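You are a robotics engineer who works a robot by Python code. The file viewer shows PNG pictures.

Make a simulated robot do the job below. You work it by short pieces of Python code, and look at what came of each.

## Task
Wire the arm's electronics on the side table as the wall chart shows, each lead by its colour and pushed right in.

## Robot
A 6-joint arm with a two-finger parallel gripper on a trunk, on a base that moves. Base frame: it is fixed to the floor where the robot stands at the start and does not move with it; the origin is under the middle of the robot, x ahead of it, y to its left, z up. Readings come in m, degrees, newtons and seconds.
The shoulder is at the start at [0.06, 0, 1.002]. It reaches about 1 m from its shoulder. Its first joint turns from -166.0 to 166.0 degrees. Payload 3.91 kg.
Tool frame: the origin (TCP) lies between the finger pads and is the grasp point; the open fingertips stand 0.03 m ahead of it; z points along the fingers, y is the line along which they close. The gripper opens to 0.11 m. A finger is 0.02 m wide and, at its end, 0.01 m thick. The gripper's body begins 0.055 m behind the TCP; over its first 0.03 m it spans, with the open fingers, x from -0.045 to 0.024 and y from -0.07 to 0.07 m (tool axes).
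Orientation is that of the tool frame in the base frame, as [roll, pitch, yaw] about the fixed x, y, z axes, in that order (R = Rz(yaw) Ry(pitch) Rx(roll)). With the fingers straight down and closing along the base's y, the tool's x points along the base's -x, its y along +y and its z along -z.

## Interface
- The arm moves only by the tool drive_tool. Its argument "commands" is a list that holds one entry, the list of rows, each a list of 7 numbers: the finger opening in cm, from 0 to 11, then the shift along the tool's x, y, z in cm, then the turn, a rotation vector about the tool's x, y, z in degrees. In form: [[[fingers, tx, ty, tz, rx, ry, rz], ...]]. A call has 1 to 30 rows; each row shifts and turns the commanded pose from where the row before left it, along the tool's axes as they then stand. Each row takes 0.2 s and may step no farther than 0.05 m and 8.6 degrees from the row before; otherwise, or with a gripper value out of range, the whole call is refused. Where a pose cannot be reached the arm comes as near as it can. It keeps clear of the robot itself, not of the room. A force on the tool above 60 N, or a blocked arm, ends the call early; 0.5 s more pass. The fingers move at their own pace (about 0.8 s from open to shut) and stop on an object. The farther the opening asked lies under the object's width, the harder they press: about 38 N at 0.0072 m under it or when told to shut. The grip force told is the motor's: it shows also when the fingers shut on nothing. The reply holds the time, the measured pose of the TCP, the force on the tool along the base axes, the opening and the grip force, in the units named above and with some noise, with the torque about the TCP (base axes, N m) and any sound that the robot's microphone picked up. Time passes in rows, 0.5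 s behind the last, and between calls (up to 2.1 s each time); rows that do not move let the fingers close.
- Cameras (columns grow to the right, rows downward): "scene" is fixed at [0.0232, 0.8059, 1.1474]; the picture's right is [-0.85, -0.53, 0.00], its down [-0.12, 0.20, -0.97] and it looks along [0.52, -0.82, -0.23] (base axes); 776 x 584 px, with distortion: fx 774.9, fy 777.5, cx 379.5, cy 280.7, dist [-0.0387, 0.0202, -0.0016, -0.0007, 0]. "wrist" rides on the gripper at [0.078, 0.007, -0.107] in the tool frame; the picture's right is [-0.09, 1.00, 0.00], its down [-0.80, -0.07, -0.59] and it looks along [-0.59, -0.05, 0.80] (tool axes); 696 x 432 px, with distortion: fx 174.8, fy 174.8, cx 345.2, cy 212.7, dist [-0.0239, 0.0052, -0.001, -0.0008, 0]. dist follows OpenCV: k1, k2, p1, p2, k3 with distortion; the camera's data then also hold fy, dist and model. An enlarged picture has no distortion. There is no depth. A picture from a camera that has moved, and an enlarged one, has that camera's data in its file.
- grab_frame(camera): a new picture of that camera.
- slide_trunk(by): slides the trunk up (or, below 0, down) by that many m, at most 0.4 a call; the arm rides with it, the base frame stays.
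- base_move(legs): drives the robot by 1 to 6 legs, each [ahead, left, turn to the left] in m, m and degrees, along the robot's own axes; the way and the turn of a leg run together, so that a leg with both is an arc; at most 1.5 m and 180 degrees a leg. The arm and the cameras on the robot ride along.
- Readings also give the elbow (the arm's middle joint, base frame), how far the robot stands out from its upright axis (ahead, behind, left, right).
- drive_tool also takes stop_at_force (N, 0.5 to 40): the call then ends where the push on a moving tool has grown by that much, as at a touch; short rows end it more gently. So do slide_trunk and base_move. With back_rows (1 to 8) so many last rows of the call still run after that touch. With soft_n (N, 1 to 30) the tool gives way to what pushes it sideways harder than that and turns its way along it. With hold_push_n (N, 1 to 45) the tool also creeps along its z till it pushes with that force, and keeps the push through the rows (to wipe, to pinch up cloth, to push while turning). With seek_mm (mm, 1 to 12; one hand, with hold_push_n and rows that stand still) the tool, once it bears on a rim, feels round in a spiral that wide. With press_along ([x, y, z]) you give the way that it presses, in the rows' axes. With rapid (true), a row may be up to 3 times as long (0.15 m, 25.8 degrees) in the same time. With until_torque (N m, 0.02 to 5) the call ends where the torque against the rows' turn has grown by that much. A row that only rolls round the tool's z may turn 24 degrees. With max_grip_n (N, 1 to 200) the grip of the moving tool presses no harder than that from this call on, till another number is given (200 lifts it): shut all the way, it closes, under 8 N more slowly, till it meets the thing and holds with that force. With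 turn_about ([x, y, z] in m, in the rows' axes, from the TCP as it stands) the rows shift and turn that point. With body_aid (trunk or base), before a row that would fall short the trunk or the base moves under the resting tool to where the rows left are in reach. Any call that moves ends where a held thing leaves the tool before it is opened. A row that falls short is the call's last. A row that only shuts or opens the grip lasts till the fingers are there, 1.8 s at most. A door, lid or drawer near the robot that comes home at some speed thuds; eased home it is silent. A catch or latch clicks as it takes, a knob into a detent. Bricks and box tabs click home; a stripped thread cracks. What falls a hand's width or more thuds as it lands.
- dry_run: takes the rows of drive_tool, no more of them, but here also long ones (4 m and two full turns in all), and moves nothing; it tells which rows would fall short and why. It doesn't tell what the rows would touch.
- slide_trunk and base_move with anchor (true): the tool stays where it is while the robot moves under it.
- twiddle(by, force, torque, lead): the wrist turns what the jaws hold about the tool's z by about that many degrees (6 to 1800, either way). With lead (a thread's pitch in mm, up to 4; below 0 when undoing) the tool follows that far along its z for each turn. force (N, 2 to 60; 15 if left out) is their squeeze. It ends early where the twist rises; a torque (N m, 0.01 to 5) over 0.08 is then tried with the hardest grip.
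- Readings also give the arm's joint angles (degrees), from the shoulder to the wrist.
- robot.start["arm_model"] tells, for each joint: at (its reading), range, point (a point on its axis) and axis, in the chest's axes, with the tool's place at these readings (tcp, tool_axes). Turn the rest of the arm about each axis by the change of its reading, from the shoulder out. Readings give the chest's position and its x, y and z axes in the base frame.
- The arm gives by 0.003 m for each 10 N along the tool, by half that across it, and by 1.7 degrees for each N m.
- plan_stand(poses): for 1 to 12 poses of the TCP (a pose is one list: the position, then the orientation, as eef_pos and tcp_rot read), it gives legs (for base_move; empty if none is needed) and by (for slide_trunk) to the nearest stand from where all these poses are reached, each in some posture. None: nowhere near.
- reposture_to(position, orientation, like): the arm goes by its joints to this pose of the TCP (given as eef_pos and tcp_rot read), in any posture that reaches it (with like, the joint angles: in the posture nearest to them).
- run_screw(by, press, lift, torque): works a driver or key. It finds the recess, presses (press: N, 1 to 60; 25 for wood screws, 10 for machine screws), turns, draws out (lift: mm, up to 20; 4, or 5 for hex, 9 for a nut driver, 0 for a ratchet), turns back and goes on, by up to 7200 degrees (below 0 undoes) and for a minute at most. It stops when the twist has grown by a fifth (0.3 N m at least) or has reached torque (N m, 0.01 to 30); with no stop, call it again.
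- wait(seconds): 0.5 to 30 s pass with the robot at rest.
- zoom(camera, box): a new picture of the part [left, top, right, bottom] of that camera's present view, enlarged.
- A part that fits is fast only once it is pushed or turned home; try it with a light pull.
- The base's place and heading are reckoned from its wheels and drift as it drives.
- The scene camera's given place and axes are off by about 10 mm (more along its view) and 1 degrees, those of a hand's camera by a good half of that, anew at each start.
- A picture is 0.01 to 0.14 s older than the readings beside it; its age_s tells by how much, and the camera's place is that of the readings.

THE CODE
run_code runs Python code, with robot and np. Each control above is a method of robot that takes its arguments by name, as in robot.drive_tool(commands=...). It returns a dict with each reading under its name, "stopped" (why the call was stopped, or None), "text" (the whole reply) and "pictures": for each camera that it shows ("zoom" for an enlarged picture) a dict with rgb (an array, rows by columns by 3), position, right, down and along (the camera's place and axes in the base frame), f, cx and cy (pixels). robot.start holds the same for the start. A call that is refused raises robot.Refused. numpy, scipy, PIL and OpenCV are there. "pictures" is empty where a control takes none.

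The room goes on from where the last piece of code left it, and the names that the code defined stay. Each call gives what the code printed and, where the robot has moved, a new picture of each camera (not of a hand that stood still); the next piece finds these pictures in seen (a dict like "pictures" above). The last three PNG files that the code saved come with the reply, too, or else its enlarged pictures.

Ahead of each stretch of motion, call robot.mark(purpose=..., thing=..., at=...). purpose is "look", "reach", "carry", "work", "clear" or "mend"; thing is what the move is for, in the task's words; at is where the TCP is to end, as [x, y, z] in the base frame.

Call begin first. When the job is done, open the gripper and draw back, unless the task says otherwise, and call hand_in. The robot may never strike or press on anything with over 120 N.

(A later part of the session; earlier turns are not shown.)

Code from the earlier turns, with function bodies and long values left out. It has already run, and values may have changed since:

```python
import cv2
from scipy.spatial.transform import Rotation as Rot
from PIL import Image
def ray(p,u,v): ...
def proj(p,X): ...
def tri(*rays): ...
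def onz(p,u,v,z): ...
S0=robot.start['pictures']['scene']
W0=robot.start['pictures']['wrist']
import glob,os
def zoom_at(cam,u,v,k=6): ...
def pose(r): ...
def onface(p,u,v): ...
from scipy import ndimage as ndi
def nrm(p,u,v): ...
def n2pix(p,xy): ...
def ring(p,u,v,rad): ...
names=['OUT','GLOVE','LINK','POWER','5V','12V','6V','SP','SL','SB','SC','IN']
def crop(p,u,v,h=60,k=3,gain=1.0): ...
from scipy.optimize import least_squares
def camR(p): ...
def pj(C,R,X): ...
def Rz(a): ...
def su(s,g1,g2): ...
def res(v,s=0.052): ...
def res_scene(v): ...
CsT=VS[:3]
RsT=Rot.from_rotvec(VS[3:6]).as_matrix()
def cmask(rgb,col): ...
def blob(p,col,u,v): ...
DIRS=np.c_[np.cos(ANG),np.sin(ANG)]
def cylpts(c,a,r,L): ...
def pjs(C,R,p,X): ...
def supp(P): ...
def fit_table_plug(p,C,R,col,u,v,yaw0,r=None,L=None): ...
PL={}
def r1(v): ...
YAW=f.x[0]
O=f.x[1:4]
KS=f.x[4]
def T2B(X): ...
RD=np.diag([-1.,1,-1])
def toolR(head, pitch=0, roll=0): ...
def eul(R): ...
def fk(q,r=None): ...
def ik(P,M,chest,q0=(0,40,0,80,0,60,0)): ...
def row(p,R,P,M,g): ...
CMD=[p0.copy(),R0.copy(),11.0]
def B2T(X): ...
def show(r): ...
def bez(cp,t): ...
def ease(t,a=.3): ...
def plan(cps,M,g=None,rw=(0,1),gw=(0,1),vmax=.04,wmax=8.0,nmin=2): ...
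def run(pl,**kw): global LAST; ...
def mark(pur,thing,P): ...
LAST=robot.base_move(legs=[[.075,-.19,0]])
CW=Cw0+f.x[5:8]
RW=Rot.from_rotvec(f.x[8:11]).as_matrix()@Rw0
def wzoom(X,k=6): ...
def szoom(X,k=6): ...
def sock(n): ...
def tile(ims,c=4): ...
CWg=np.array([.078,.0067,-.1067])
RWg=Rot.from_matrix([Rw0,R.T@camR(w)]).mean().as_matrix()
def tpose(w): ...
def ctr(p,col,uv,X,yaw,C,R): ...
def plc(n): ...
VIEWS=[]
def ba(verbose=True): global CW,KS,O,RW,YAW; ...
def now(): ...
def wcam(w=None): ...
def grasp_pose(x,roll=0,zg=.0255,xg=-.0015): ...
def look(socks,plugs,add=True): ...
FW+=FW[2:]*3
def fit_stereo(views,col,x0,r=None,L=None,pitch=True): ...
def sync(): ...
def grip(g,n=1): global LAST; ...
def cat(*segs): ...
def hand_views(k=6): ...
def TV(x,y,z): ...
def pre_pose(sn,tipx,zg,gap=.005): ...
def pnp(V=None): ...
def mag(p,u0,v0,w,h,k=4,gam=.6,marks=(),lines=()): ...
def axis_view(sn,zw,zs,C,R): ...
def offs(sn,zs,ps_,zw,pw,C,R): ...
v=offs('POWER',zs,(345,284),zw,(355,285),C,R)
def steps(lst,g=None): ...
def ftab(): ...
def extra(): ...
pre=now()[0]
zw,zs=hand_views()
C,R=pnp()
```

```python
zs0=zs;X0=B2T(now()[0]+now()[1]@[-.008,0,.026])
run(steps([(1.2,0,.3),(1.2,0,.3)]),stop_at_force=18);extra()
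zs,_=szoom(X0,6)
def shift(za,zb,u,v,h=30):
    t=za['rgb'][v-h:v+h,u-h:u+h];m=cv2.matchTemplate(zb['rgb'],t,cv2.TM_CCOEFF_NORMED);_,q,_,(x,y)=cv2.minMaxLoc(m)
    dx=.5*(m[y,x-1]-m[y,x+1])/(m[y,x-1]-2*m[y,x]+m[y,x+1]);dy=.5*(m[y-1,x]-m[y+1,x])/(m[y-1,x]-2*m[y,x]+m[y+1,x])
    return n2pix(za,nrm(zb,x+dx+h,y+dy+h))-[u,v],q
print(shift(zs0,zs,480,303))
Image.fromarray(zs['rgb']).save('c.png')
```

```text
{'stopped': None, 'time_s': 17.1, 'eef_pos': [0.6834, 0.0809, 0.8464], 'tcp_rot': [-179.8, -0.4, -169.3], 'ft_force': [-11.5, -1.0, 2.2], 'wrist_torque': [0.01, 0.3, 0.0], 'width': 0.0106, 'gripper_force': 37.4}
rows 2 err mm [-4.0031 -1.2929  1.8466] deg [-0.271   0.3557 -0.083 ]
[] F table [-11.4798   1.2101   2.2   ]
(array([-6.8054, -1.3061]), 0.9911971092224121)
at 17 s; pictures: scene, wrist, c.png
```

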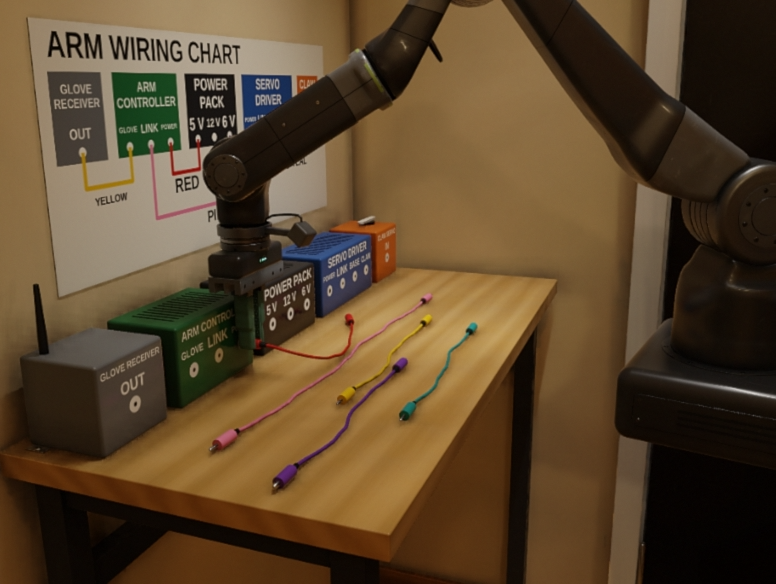

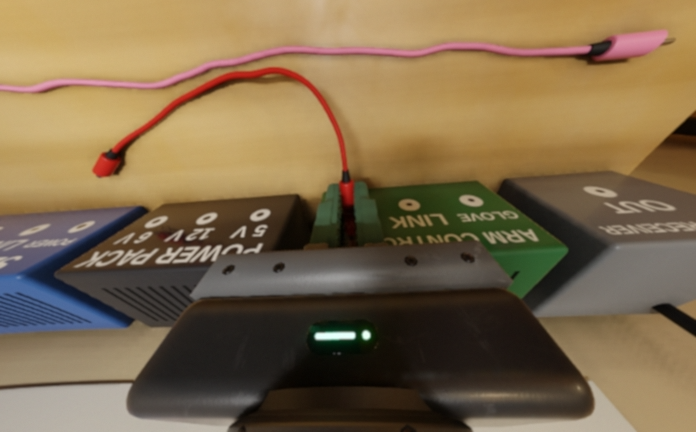

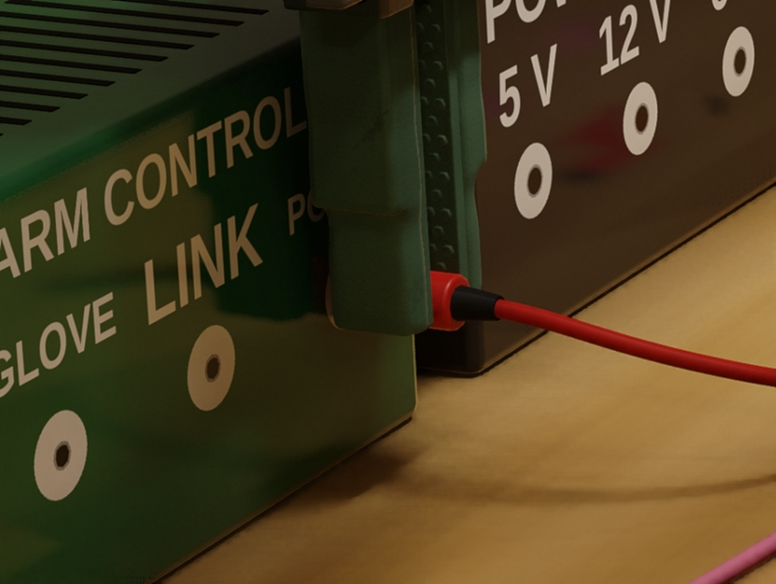

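```python
zs1=zs
run(steps([(.8,0,.1),(.8,0,.1)]),stop_at_force=12);extra()
zs,_=szoom(X0,6);print(shift(zs1,zs,474,302))
```

```text
{'stopped': None, 'time_s': 17.7, 'eef_pos': [0.6835, 0.0809, 0.8465], 'tcp_rot': [-179.8, -0.6, -169.3], 'ft_force': [-13.9, -2.4, 1.0], 'wrist_torque': [-0.06, 0.33, 0.04], 'width': 0.0106, 'gripper_force': 37.7}
rows 2 err mm [-5.4738 -1.5979  1.7466] deg [-0.3083  0.5522 -0.0827]
[] F table [-14.1026   0.2932   1.    ]
(array([-0.1518, -0.549 ]), 0.9908556938171387)
at 18 s; pictures: scene, wrist, 207_zoom.png
```

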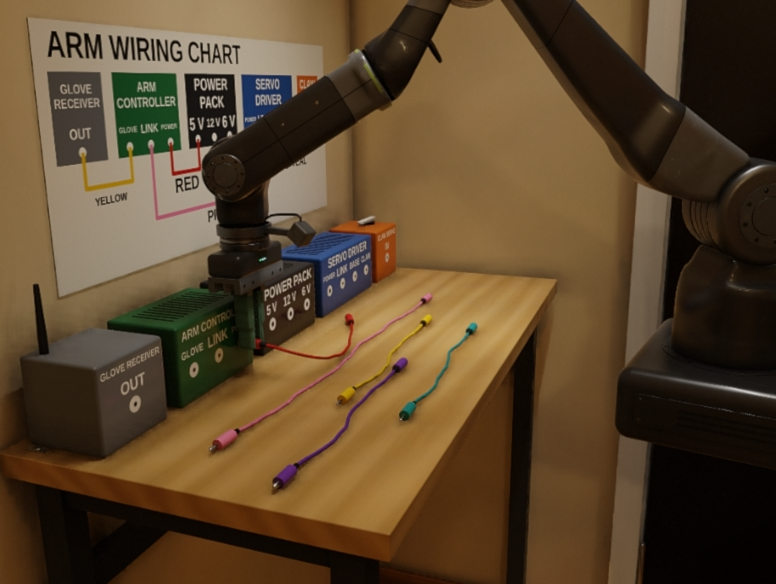

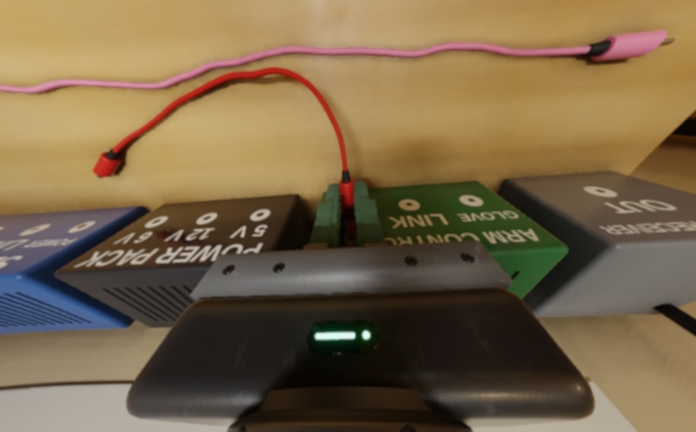

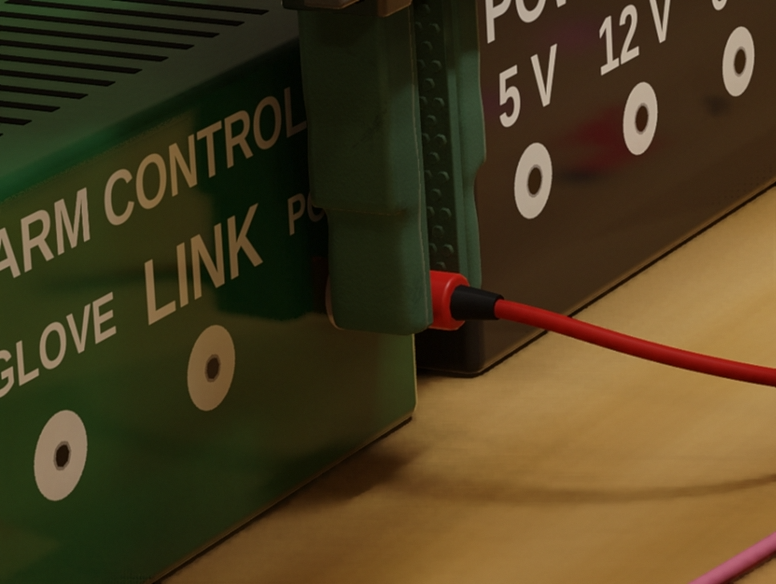

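```python
mark('work','light pull on red plug',CMD[0]+TV(-.0055,0,0))
run(steps([(-3,0,0),(-2.5,0,0)]));extra()
zs,_=szoom(X0,6);print(shift(zs1,zs,474,302))
def locate(n,uv,yaw,cam='wrist',C=None,R=None):
    if C is None: C,R=wcam()
    c,r,p=(C,R,W0) if cam=='wrist' else (CsT,RsT,S0)
    d=r@np.r_[nrm(p,*uv),1];X=c+d*(.0057-c[2])/d[2]
    zw,_=wzoom(X);zs,_=szoom(X)
    x,e=fit_stereo([(zw,C,R),(zs,CsT,RsT)],n[:-1],[*X,yaw],.00572,.0269);print(n,x,round(e,2))
    a=np.array([np.cos(np.radians(x[3])),np.sin(np.radians(x[3])),np.tan(np.radians(x[4]))]);pts=np.vstack([cylpts(x[:3],a,.00572,.0269)[:144:3],x[:3]+a*.023])
    for z,c,r,fn in((zw,C,R,'b.png'),(zs,CsT,RsT,'c.png')):
        im=z['rgb'].copy()
        for q in pjs(c,r,z,pts): cv2.circle(im,(int(round(q[0])),int(round(q[1]))),1,(255,255,255),-1)
        Image.fromarray(im).save(fn)
    PL[n]=np.array([x[0],x[1],x[3],x[2],x[4]]);return x
Z=look(['OUT','GLOVE','LINK','5V','12V','6V','SP'],[]);C,R=pnp();os.remove('a.png')
locate('red2',(107,163),-55,'wrist',C,R)
```

```text
{'stopped': None, 'time_s': 18.3, 'eef_pos': [0.6832, 0.0808, 0.8463], 'tcp_rot': [-180.0, -0.1, -169.3], 'ft_force': [-1.6, 0.1, 0.5], 'wrist_torque': [0.0, 0.03, 0.01], 'width': 0.0106, 'gripper_force': 38.1}
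rows 2 err mm [-0.3746 -0.6496  1.5466] deg [-0.0186  0.0982 -0.0837]
[] F table [-1.5516  0.4031  0.5   ]
(array([-0.0277,  1.0764]), 0.9971475601196289)
OUT (array([16.9, -5.1]), 0.999)
GLOVE (array([ 7.8, -5. ]), 1.0)
LINK (array([ 4.8, -5.2]), 1.0)
5V (array([-5.9, -4.7]), 1.0)
12V (array([-8.7, -4.8]), 1.0)
6V (array([-12.9,  -4.4]), 0.999)
SP (array([-17.6,  -4.6]), 0.999)
pnp [ 1.5135 -0.2717 -0.6032  0.335  -0.5455  1.0546] 0.4493661919413339
red2 [ -0.0488  -0.4423   0.0049 -59.8013   1.1354   0.0058   0.027 ] 145.1
at 18 s; pictures: scene, wrist, b.png, c.png
```

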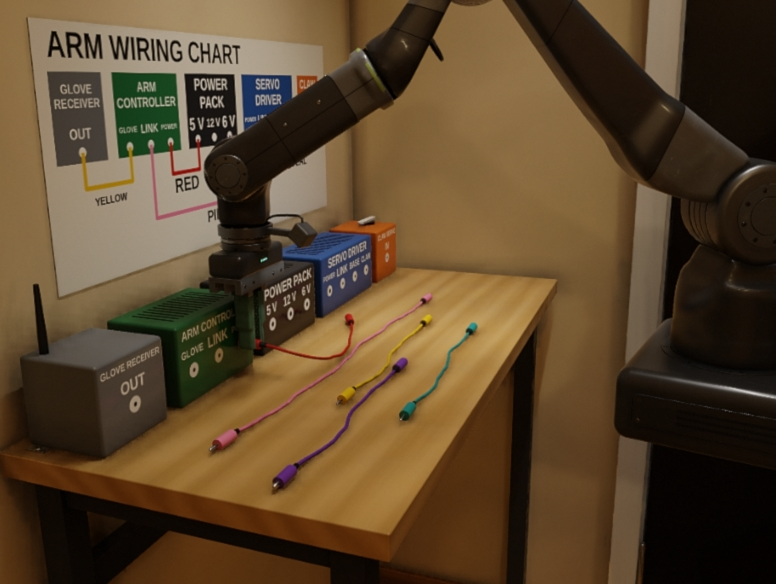

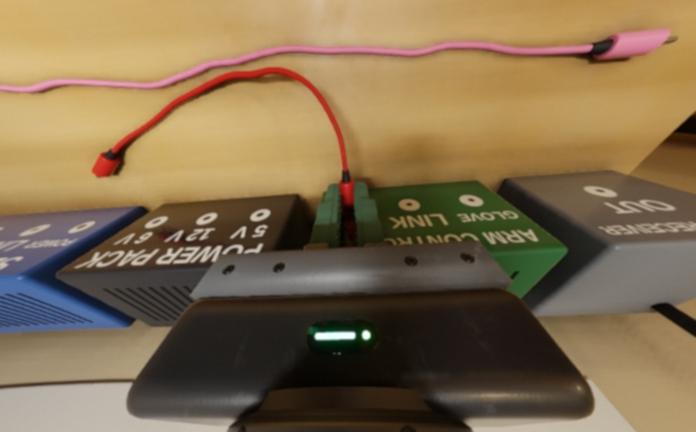

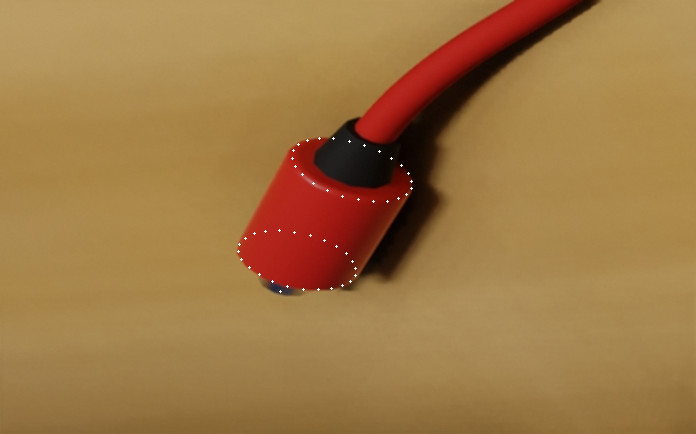

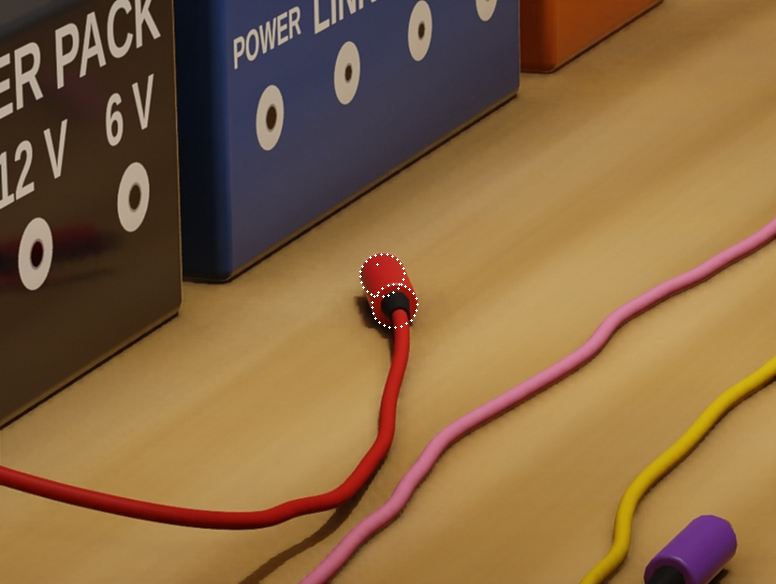

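```python
BOX=[(.0515,-.0515),(-.0774,-.238),(-.2645,-.424),(-.451,-.658),(-.685,-.786)]
def boxpts(x,y,z,d=.004):
    g=[np.linspace(a,b,int(abs(b-a)/d)+2) for a,b in(x,y,z)];return np.array(np.meshgrid(*g)).reshape(3,-1).T
def clear(P,M,g):
    h=g/200
    body=np.vstack([boxpts((-.024,.024),(-.056,.056),(-.105,-.055)),boxpts((-.045,-.024),(-.022,.022),(-.1,-.055)),boxpts((-.013,.013),(-h-.015,h+.015),(-.055,-.043))])
    fing=np.vstack([boxpts((-.01,.01),(h,h+.01),(-.045,.03)),boxpts((-.01,.01),(-h-.01,-h),(-.045,.03))])
    res=[]
    for X in(body,fing):
        X=(X@M.T+P-O)@Rz(YAW)
        res.append(min(np.linalg.norm(np.maximum(np.maximum([0,b*KS,0]-X,X-[.1,a*KS,.0995]),0),axis=1).min() for a,b in BOX))
    return np.round(np.r_[res,X[:,2].min()]*1000,1)
def grasp_pose(x,roll=0,zg=.0255,xg=-.0018,pitch=0):
    M=toolR(x[2],pitch,roll);c=T2B([x[0],x[1],.0057]);return c-M@[xg,0,zg],M
for ro,pi in((0,0),(4,0),(5,0),(5,4),(5,8)): print(ro,pi,clear(*grasp_pose(PL['red2'],ro,.0265,pitch=pi),2.2))
P,M=grasp_pose(PL['red2'],5,.0265)
run(steps([(-1.6,0,0),(0,0,0),(0,0,0)]));extra()
zs,_=szoom(X0,6);sh=shift(zs1,zs,474,302);print(sh)
assert abs(sh[0][0])<1.5
mark('clear','red plug in POWER',CMD[0]+TV(0,0,.03))
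grip(2.3)
mark('reach','red lead, right plug',P)
H=P-M[:,2]*.035
pl=plan([CMD[0]+TV(0,0,.06),CMD[0]+TV(-.01,0,.05),H+TV(0,0,.06),H],M,rw=(.2,.95),vmax=.04)
print([clear(a,b,c)[:2] for a,b,c in pl[1]][::2]);run(pl)
Z=look(['12V','6V','SP','SL','5V'],[]);C,R=pnp();os.remove('a.png')
locate('red2',n2pix(W0,pj(C,R,plc('red2'))),-60,'wrist',C,R)
```

```text
0 0 [ 0.  31.5  2.5]
4 0 [ 4.1 31.4  1. ]
5 0 [ 5.5 31.4  0.7]
5 4 [ 5.3 31.2 -0.1]
5 8 [ 5.6 31.1 -0.9]
{'stopped': None, 'time_s': 19.1, 'eef_pos': [0.683, 0.0808, 0.8462], 'tcp_rot': [-179.9, 0.2, -169.3], 'ft_force': [2.3, 0.9, -0.7], 'wrist_torque': [-0.02, -0.04, 0.01], 'width': 0.0106, 'gripper_force': 37.6}
rows 3 err mm [ 0.996  -0.3447  1.4466] deg [-0.061  -0.2151 -0.0839]
['mean force: [2.19, 0.47, -0.57]'] F table [ 2.4294  0.4452 -0.7   ]
(array([0.0911, 1.7555]), 0.9942061901092529)
{'stopped': None, 'time_s': 19.9, 'eef_pos': [0.6812, 0.0805, 0.8463], 'tcp_rot': [-179.8, 0.2, -169.3], 'ft_force': [1.1, -0.4, 0.6], 'wrist_torque': [-0.02, -0.01, 0.02], 'width': 0.0228, 'gripper_force': 0.0}
[array([10.5,  7.5]), array([26.6,  7.9]), array([56.9, 14.6]), array([61.4, 20. ]), array([58.2, 24.7]), array([47.8, 29.2]), array([32.5, 33.1])]
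{'stopped': None, 'time_s': 23.0, 'eef_pos': [0.6886, -0.1678, 0.8487], 'tcp_rot': [174.9, 0.1, 131.1], 'ft_force': [0.7, -0.3, -0.7], 'wrist_torque': [-0.03, 0.0, 0.02], 'width': 0.0228, 'gripper_force': 0.1}
rows 13 err mm [-1.615  -1.2105  2.6721] deg [-0.0095 -0.1411 -0.0857]
12V (array([  2.2, -21.4]), 1.0)
6V (array([-5.5, -9.6]), 1.0)
SP None
SL None
5V None
Traceback (most recent call last):
  File "code29", line 26, in <module>
    Z=look(['12V','6V','SP','SL','5V'],[]);C,R=pnp();os.remove('a.png')
  File "code18", line 11, in look
    b=ring(z,*uv,rad*1.3+15);print(n,b and (np.round(np.array(b[1:3])-uv,1),round(b[6],3)));ims.append(crop(z,*uv,150,1))
                                                                                                       ~~~~^^^^^^^^^^^^^
  File "code8", line 4, in crop
    s=cv2.resize(np.clip(s,0,255).astype(np.uint8),None,fx=k,fy=k,interpolation=cv2.INTER_CUBIC)
cv2.error: OpenCV(4.12.0) /io/opencv/modules/imgproc/src/resize.cpp:4208: error: (-215:Assertion failed) !ssize.empty() in function 'resize'
at 23 s; pictures: scene, wrist, 240_zoom.png, 242_zoom.png, 244_zoom.png
```

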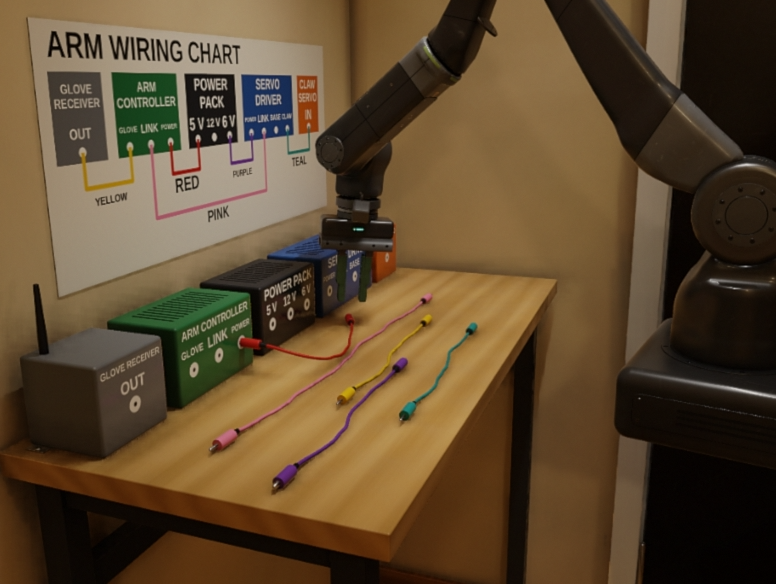

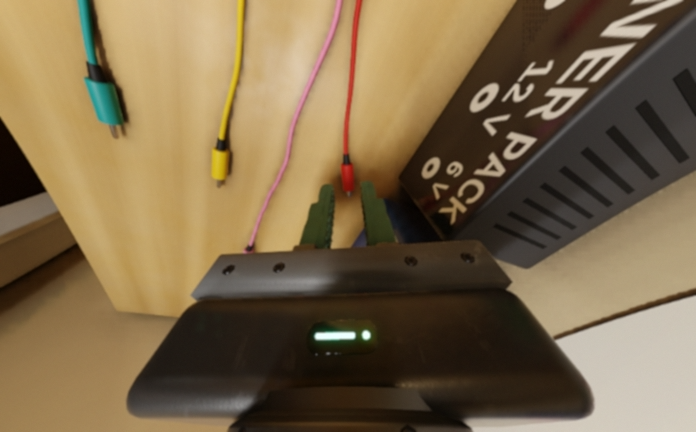

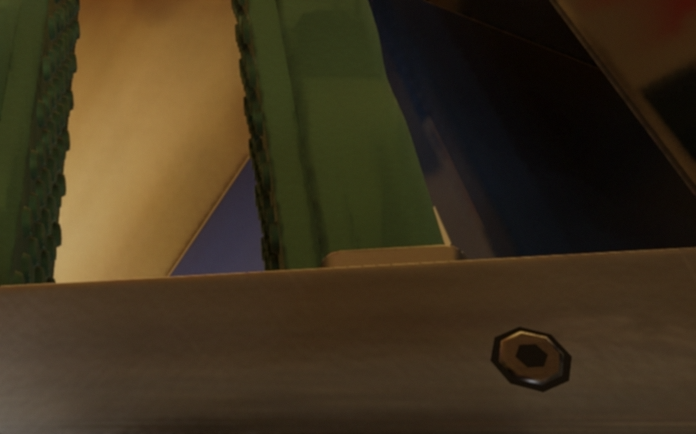

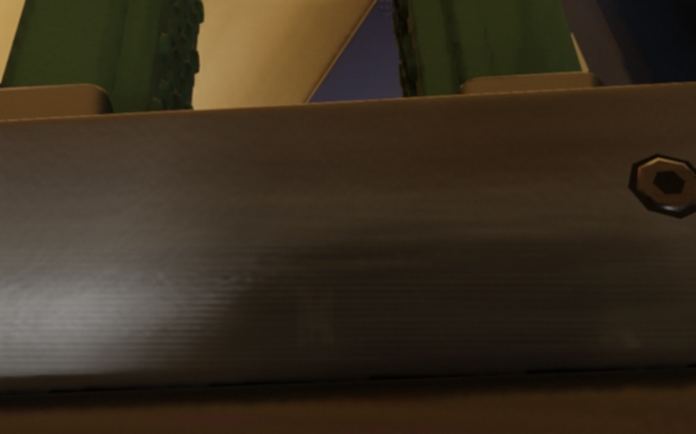

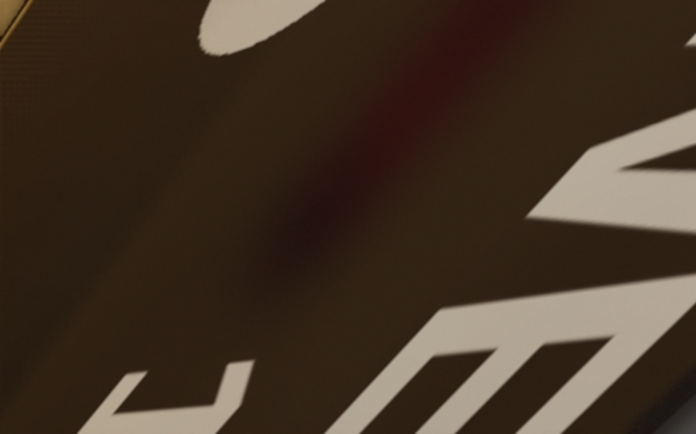

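```python
USED={'POWER'}
def now():
    p,R=tpose(robot.grab_frame(camera='wrist')['pictures']['wrist']);p2,R2=pose(LAST)
    return (p+p2)/2,Rot.from_matrix([R,R2]).mean().as_matrix()
def wcam(w=None):
    p,R=now();return B2T(p+R@CW),Rz(YAW).T@R@RW
def wzoom(X,k=6,CR=None):
    C,R=CR or wcam();xy=pj(C,R,X);z=zoom_at('wrist',*n2pix(W0,xy),k);return z,n2pix(z,xy)
def vloc():
    pp=now();C,R=wcam();obs=[];got=[]
    for n in names:
        c=R.T@(sock(n)-C)
        if n in USED or c[2]<.02 or np.hypot(*c[:2])/c[2]>2.2: continue
        u,v=n2pix(W0,c[:2]/c[2])
        if not(15<u<680 and 15<v<420) or (190<u<515 and v>248) or (312<u<385 and v>180): continue
        z,uv=wzoom(sock(n),6,(C,R));E=np.array([n2pix(z,pj(C,R,sock(n)+.00865*np.r_[0,d])) for d in DIRS],np.float32)
        b=ring(z,*uv,np.abs(E-uv).max()*1.3+20)
        if b and b[0]<35:
            e=cv2.fitEllipse(E)
            if abs(e[1][1]/b[4]-1)<.05 and abs(e[1][0]/b[3]-1)<.08 and abs(b[6]-1)<.01: obs.append((sock(n),nrm(z,*(np.array(b[1:3])-(np.array(e[0])-uv))),.0005));got.append(n)
    print('sockets seen',got)
    if obs:
        VIEWS.append(dict(pose=pp,r=LAST,w=obs,s=[]));C,R=pnp()
    Rt=Rz(YAW)@R@RW.T;return C,R,T2B(C)-Rt@CW,Rt
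def blob(p,col,u,v,rad=2):
    m0=cmask(p['rgb'],col);m=ndi.binary_opening(m0,iterations=2)
    if rad>2: m=cv2.morphologyEx(m.astype(np.uint8),cv2.MORPH_OPEN,cv2.getStructuringElement(cv2.MORPH_ELLIPSE,(2*rad+1,2*rad+1)))>0
    l,n=ndi.label(m);ys,xs=np.nonzero(m);i=np.argmin((xs-u)**2+(ys-v)**2);m=l==l[ys[i],xs[i]]
    if rad>2: m=ndi.binary_dilation(m,iterations=rad,mask=m0)
    ys,xs=np.nonzero(m);return np.c_[xs,ys].astype(float)
def fit_stereo(views,col,x0,r=.00572,L=.0269):
    hs=[supp(blob(p,col,*n2pix(p,pj(C,R,x0[:3])),rad=int(.0026*p['f']/(R.T@(np.array(x0[:3])-C))[2])))+.4 for p,C,R in views]
    def rr(x):
        X=cylpts(x[:3],np.array([np.cos(x[3]),np.sin(x[3]),np.tan(x[4])]),r,L)
        return np.concatenate([supp(pjs(C,R,p,X))-h for (p,C,R),h in zip(views,hs)])
    sc=[.001,.001,.001,.03,.03]
    f=least_squares(rr,[*x0[:3],np.radians(x0[3]),0],loss='soft_l1',x_scale=sc);f=least_squares(rr,f.x,loss='cauchy',x_scale=sc)
    x=f.x.copy();x[3:5]=np.degrees(x[3:5]);return x,np.median(np.abs(f.fun))
C,R,p,Rt=vloc();ba(False);VIEWS.pop();C,R,p,Rt=vloc();print(p-CMD[0],Rot.from_matrix(Rt@CMD[1].T).as_rotvec(degrees=True))
locate('red2',n2pix(W0,pj(C,R,plc('red2'))),-60,'wrist',C,R)
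P,M=grasp_pose(PL['red2'],5,.0265);print(clear(P,M,2.3),Rt.T@(P-p))
z,_=szoom(sock('POWER'));Image.fromarray(z['rgb']).save('a.png')
```

```text
sockets seen ['12V', '6V']
pnp [ 2.4938 -0.6936 -1.7893 -0.81   -0.5933 -0.1008] 1.0609346576590528
[10.6774  0.6575  0.3001  0.7793  1.0463  0.0008 -0.0007  0.0012  0.0065
 -0.0041  0.0024] 
+- [0.093  0.0005 0.0004 0.0004 0.0015 0.0003 0.0002 0.0004 0.0006 0.0016
 0.0016] rms 0.5589220311506053
sockets seen ['12V', '6V']
pnp [ 0.4312 -0.0908 -1.3237 -0.2044  0.2796 -0.0202] 0.46904061384047063
[-0.0013 -0.0013  0.0004] [-0.0522 -0.1193 -0.125 ]
red2 [ -0.0486  -0.4417   0.0067 -62.7596  -6.2077] 1.09
[ 5.  30.4  0.6] [0.0027 0.0009 0.035 ]
at 23 s; pictures: b.png, c.png, a.png
```

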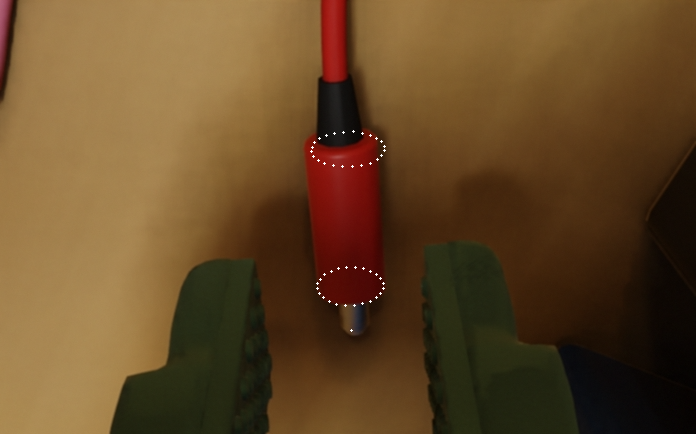

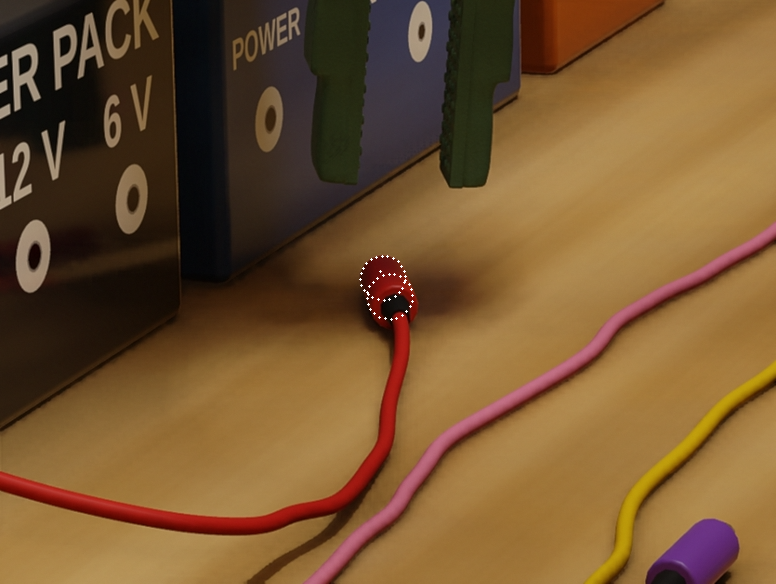

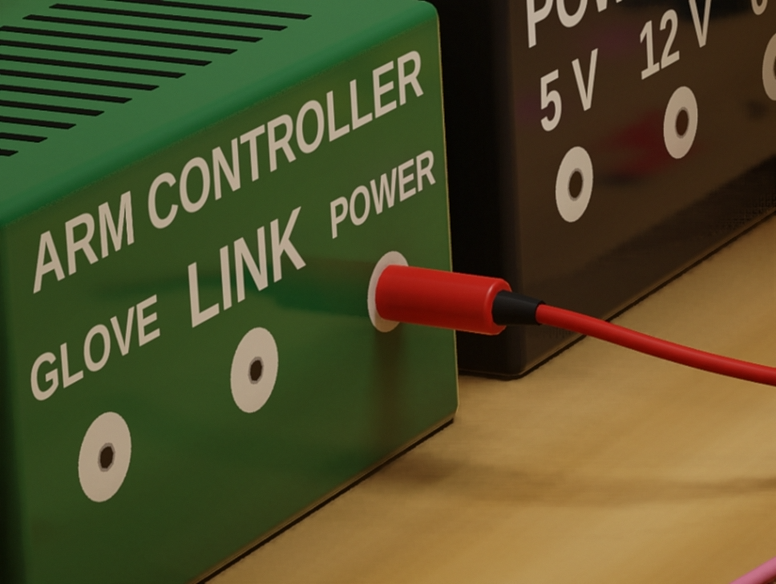

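```python
def ba(verbose=False):
    global YAW,O,KS,CW,RW
    def rr(v):
        Rt=Rz(v[0]);O=v[1:4];k=v[4];Cw=CWg+v[5:8];Rw=Rot.from_rotvec(v[8:11]).as_matrix()@RWg
        Cs=O+k*Rt@CsT;Rs=Rt@RsT
        out=list((Cs-S0['position'])/.01)+list(v[5:8]/.004)+list(v[8:11]/.008)
        for X,o in FW: out+=list((pj(Cw,Rw,X)-o)/.005)
        for i,V in enumerate(VIEWS):
            d=v[11+6*i:17+6*i];out+=list(d[:3]/.0009)+list(d[3:]/.0012)
            p,R=V['pose'];p=p+d[:3];R=Rot.from_rotvec(d[3:]).as_matrix()@R
            for X,o,s in V['w']: out+=list((pj(p+R@Cw,R@Rw,O+k*Rt@X)-o)/s/(1+o@o))
            for X,o,s in V['s']: out+=list((pj(Cs,Rs,p+R@X)-o)/s)
        return np.array(out)
    f=least_squares(rr,np.r_[YAW,O,KS,np.zeros(6+6*len(VIEWS))],x_scale='jac');v=f.x
    YAW=v[0];O=v[1:4];KS=v[4];CW=CWg+v[5:8];RW=Rot.from_rotvec(v[8:11]).as_matrix()@RWg
    print('ba',v[:11],'rms',np.sqrt(np.mean(f.fun**2)))
def aim(n):
    C,R,p,Rt=vloc();z,uv=wzoom(plc(n),6,(C,R))
    x,e=fit_table_plug(z,C,R,n[:-1],*uv,PL[n][2],.00572,.0269);print(n,x[:3],round(e,2),'was',PL[n][:3])
    a=np.array([np.cos(np.radians(x[2])),np.sin(np.radians(x[2])),0]);im=z['rgb'].copy()
    for q in pjs(C,R,z,cylpts(np.r_[x[:2],.00572],a,.00572,.0269)[:144:3]): cv2.circle(im,(int(round(q[0])),int(round(q[1]))),1,(255,255,255),-1)
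    Image.fromarray(im).save('a.png');CMD[0]=p
    ok=e<3 and np.linalg.norm(x[:2]-PL[n][:2])<.005 and abs(x[2]-PL[n][2])<6
    return x,ok
ba();VIEWS.pop();x,ok=aim('red2');assert ok
PL['red2']=x;P,M=grasp_pose(x,5,.0265);print(clear(P,M,2.3))
run(cat(lambda:plan([P],M,vmax=.012),0));assert .009<LAST['width']<.013
zw0,_=hand_views();Image.fromarray(zw0['rgb']).save('a.png')
P,M=pre_pose('5V',-.0252,.0265)
mark('carry','red lead to power pack 5 V',P+TV(.015,0,0))
pl=plan([CMD[0]+TV(-.004,0,.07),P+TV(-.04,0,.0),P],M,rw=(.22,.95),vmax=.03)
print([clear(a,b,1.1)[:2] for a,b,c in pl[1]]);run(pl)
def pre_view(sn):
    global C,R,zw,zs,pv,Rv
    C,R,pv,Rv=vloc();X=sock(sn)+[-.03,0,0];zw,_=wzoom(X,6,(C,R));zs,_=szoom(X,6);axis_view(sn,zw,zs,C,R)
    print('tool in table frame, mm from socket',Rz(YAW).T@(pv-T2B(sock(sn)))*1000,Rot.from_matrix(Rz(YAW).T@Rv@RD).as_euler('xyz',degrees=True))
pre_view('5V')
```

```text
ba [10.6688  0.6574  0.2998  0.7794  1.0451  0.0007 -0.0008  0.0014  0.0063
 -0.0034  0.0025] rms 0.3490761649226488
sockets seen ['12V', '6V']
pnp [ 0.3788  0.029  -1.3235 -0.2139  0.3059  0.1257] 0.4642221466496197
red2 [ -0.0489  -0.4419 -60.551 ] 1.01 was [ -0.0486  -0.4417 -62.7596]
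[ 5.2 31.   0.6]
{'stopped': None, 'time_s': 25.5, 'eef_pos': [0.6911, -0.1621, 0.813], 'tcp_rot': [174.7, 0.2, 130.1], 'ft_force': [0.5, -0.2, -0.3], 'wrist_torque': [0.02, 0.02, -0.02], 'width': 0.0111, 'gripper_force': 37.7}
rows 6 err mm [1.3554 1.5212 1.2686] deg [ 0.0403 -0.3583 -0.0173]
[array([ 5.2, 34.9]), array([ 5.3, 35. ]), array([ 5.4, 35.7]), array([12.8, 37.1]), array([23.3, 36.4]), array([30.6, 37.9]), array([33.9, 39.1]), array([34.8, 39.9]), array([33.3, 40.2]), array([30.8, 39.5]), array([27.4, 37.4]), array([24.1, 33.4]), array([22. , 27.9]), array([21.4, 22.5]), array([19.6, 20.2])]
{'stopped': None, 'time_s': 28.7, 'eef_pos': [0.6837, -0.0052, 0.8468], 'tcp_rot': [179.7, 0.2, -169.5], 'ft_force': [-0.9, -0.2, 0.2], 'wrist_torque': [0.0, -0.01, -0.01], 'width': 0.0111, 'gripper_force': 37.6}
rows 14 err mm [-0.4337  0.1484  1.5596] deg [ 0.3316 -0.1415 -0.1683]
sockets seen ['GLOVE', 'LINK', '12V', '6V', 'SP', 'SL', 'SB', 'SC']
pnp [ 0.8848  0.0551 -1.177  -0.6104  0.0425 -0.1175] 0.36109246056800365
scene axis [272.2685 276.3397] [290.8152 278.378 ] [479.588  299.1243] wrist axis [365.449  382.5178] [362.9212 358.5521] [331.6072  61.669 ]
tool in table frame, mm from socket [-29.446    1.1417  26.707 ] [ 0.2407 -0.2014 -0.1902]
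at 29 s; pictures: scene, wrist, a.png, b.png, c.png
```

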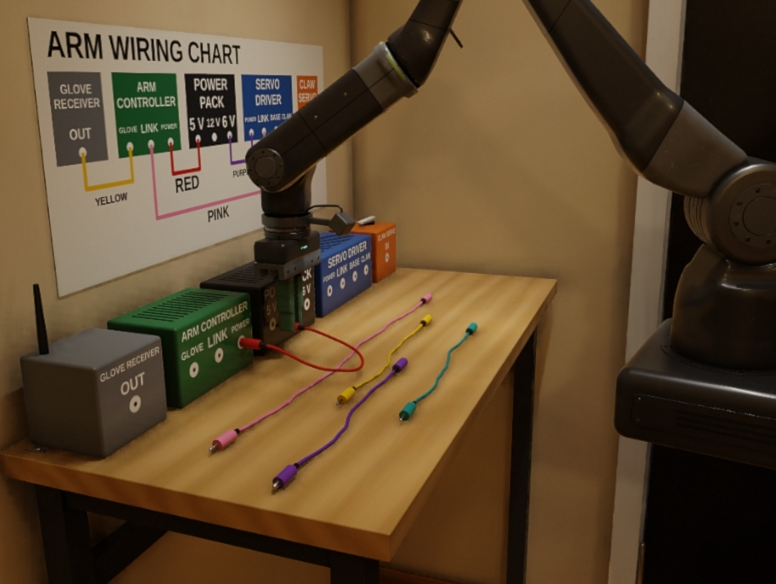

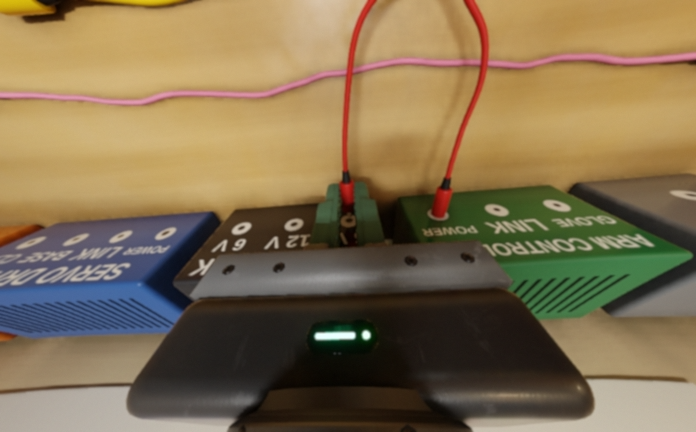

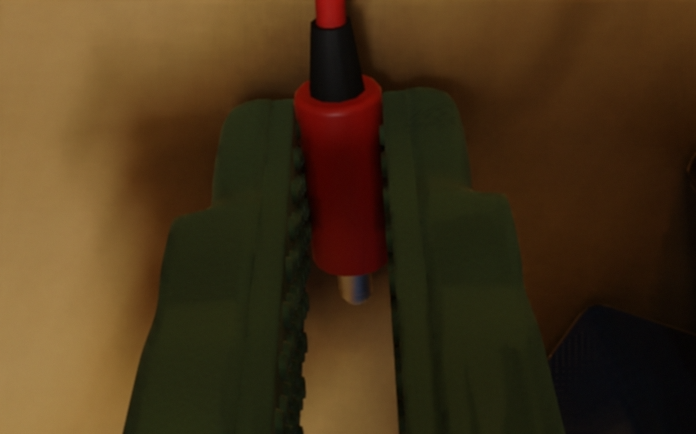

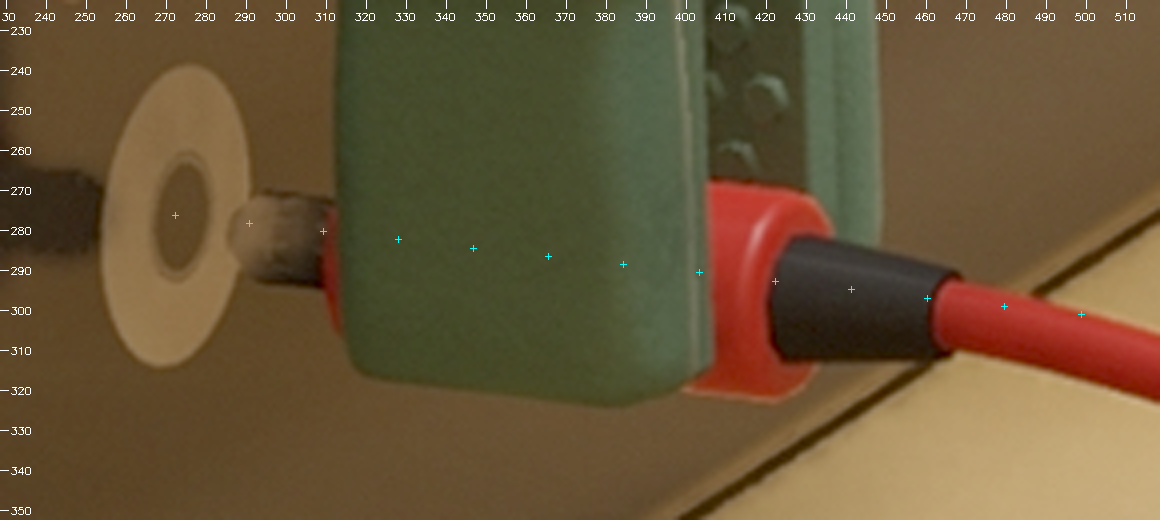

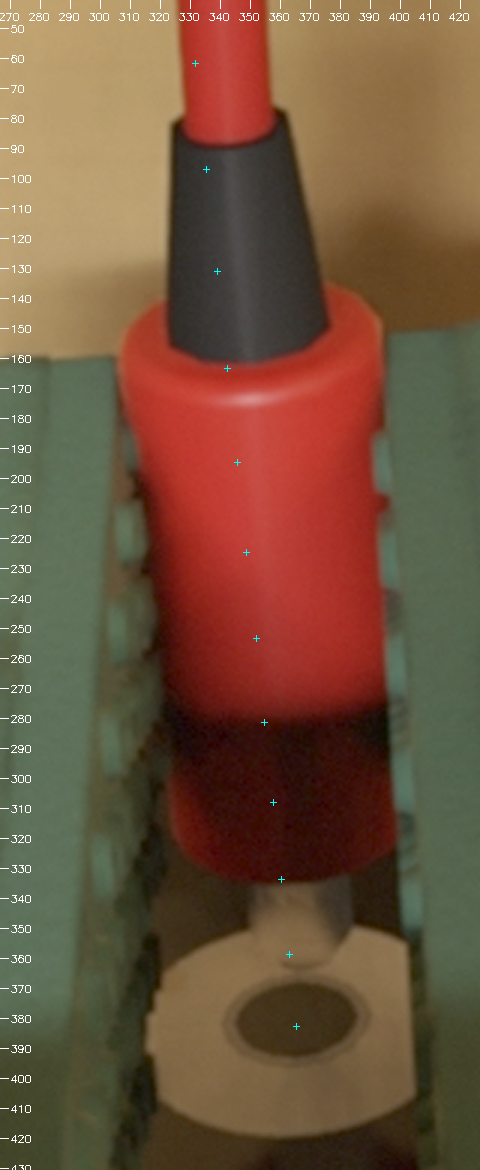

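```python
def insert(sn,thing,pin_s,pin_w,jn_s,jn_w,over=5.5):
    global zpre,JS,JD
    v=offs(sn,zs,pin_s,zw,pin_w,C,R);j=offs(sn,zs,jn_s,zw,jn_w,C,R)
    go=-(j[2]+j[3])/2*1000-38.3;print('to go',go)
    zpre=zs;JS=np.array(jn_s,float)
    mark('work','push '+thing+' right in',CMD[0]+TV(go/1000,-v[0],-v[1]))
    rest=go+over-2;n=int(np.ceil(rest/2.4))
    run(steps([(2,-v[0]*1000,-v[1]*1000)]+[(rest/n,0,.6/n) for i in range(n)]),stop_at_force=22);extra()
    JD=depth(sn);return JD
def depth(sn):
    z,_=szoom(sock(sn)+[-.03,0,0],6);h=int(.0062*z['f']/np.linalg.norm(sock(sn)-CsT))
    d,q=shift(zpre,z,int(JS[0]-h*.9),int(JS[1]-3),h);uv=JS+d
    f=least_squares(lambda v:(pj(CsT,RsT,sock(sn)+np.array([-v[0],0,v[1]])/1000/KS)-nrm(zpre,*uv))*4600,[38,0])
    print('junction mm from face, height',f.x,'match',round(q,3));Image.fromarray(z['rgb']).save('c.png');return f.x[0]
def tug(sn,thing):
    back=(-ftab()[0]+2.2)*.42;back=min(back,9)
    mark('work','light pull on '+thing,CMD[0]+TV(-back/1000,0,0))
    run(steps([(-back/3,0,0)]*3));extra();return depth(sn)
d=insert('5V','red plug in power pack 5 V',(300,281.8),(366.5,345),(465,301),(343,79))
if d<39 and not LAST['stopped']: tug('5V','red plug')
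```

```text
dy dz xs xw mm [ 0.7769 -0.3309 -7.8737 -7.4242]
dy dz xs xw mm [  1.2508  -0.4187 -51.7981 -52.2801]
to go 13.739088803654212
{'stopped': None, 'time_s': 30.8, 'eef_pos': [0.6977, -0.0035, 0.8479], 'tcp_rot': [-180.0, -0.8, -169.5], 'ft_force': [-16.7, -4.1, 0.0], 'wrist_torque': [-0.11, 0.38, -0.02], 'width': 0.0111, 'gripper_force': 37.5}
rows 9 err mm [-5.484  -0.9499  1.7287] deg [-0.1469  0.7864 -0.1688]
['heard: snap'] F table [-17.1704  -0.9374   0.    ]
junction mm from face, height [37.853  0.493] match 0.915
{'stopped': None, 'time_s': 31.6, 'eef_pos': [0.6972, -0.0037, 0.8476], 'tcp_rot': [179.7, 0.1, -169.6], 'ft_force': [1.7, 1.4, -3.0], 'wrist_torque': [0.0, 0.03, 0.04], 'width': 0.0111, 'gripper_force': 37.9}
rows 3 err mm [2.0109 0.3563 1.4287] deg [ 0.3132 -0.0435 -0.2685]
[] F table [ 1.9298  1.0611 -3.    ]
junction mm from face, height [37.867   0.0267] match 0.914
at 32 s; pictures: scene, wrist, c.png
```

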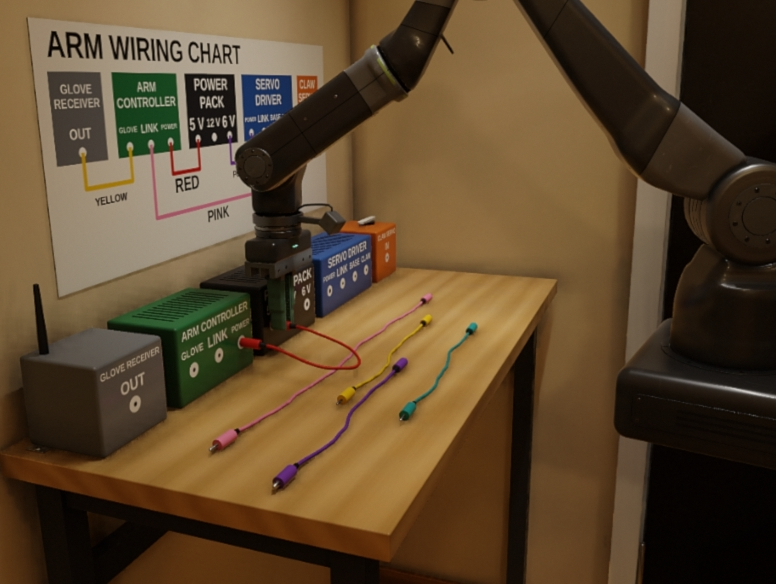

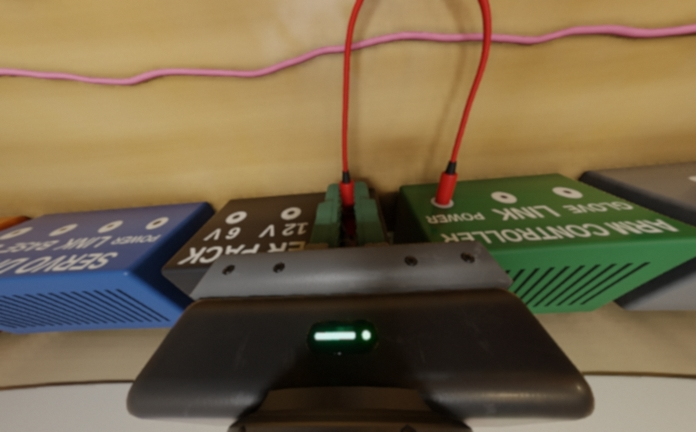

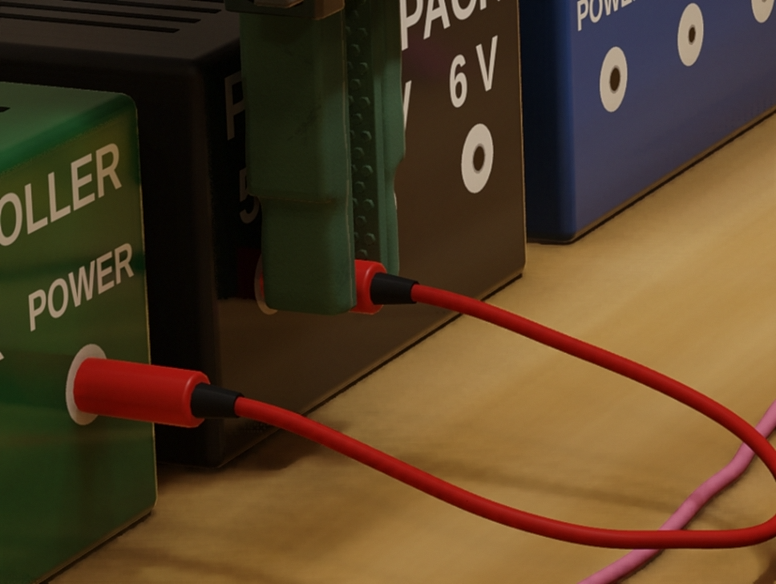

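```python
def release_and_reach(sn,n,thing,roll=0,zg=.0256,g=2.4,lift=.055):
    USED.add(sn)
    mark('clear','plug in its socket',CMD[0]+TV(0,0,.025))
    grip(2.3)
    P,M=grasp_pose(PL[n],roll,zg);mark('reach',thing,P);H=P-M[:,2]*.033
    pl=plan([CMD[0]+TV(0,0,lift),CMD[0]+TV(-.01,0,lift),H+TV(0,0,.06),H],M,g=g,rw=(.15,.95),vmax=.04)
    cl=np.array([clear(a,b,c) for a,b,c in pl[1]]);print('clear',cl.min(0));assert cl[:,0].min()>4
    run(pl)
release_and_reach('5V','teal2','teal lead, right plug')
x,ok=aim('teal2');print(ok)
```

```text
{'stopped': None, 'time_s': 32.4, 'eef_pos': [0.6971, -0.0032, 0.8483], 'tcp_rot': [179.8, 0.1, -169.6], 'ft_force': [0.1, -0.2, 0.1], 'wrist_torque': [0.01, 0.01, 0.03], 'width': 0.0231, 'gripper_force': 0.1}
clear [12.   9.1 34.6]
{'stopped': None, 'time_s': 36.3, 'eef_pos': [0.5041, -0.2144, 0.8448], 'tcp_rot': [179.6, 0.1, 103.5], 'ft_force': [-0.5, -0.1, 1.4], 'wrist_torque': [0.0, 0.02, -0.01], 'width': 0.0231, 'gripper_force': 0.0}
rows 18 err mm [ 0.8823 -0.4481  0.8678] deg [-0.0041 -0.4123  0.0638]
sockets seen ['SP', 'SL', 'SB']
pnp [ 0.1368  0.9412 -0.2106  0.7534  0.1291  0.7041] 0.33137436248839897
teal2 [ -0.235   -0.4585 -88.5424] 1.46 was [ -0.2359  -0.4575 -87.2322]
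True
at 36 s; pictures: scene, wrist, a.png
```

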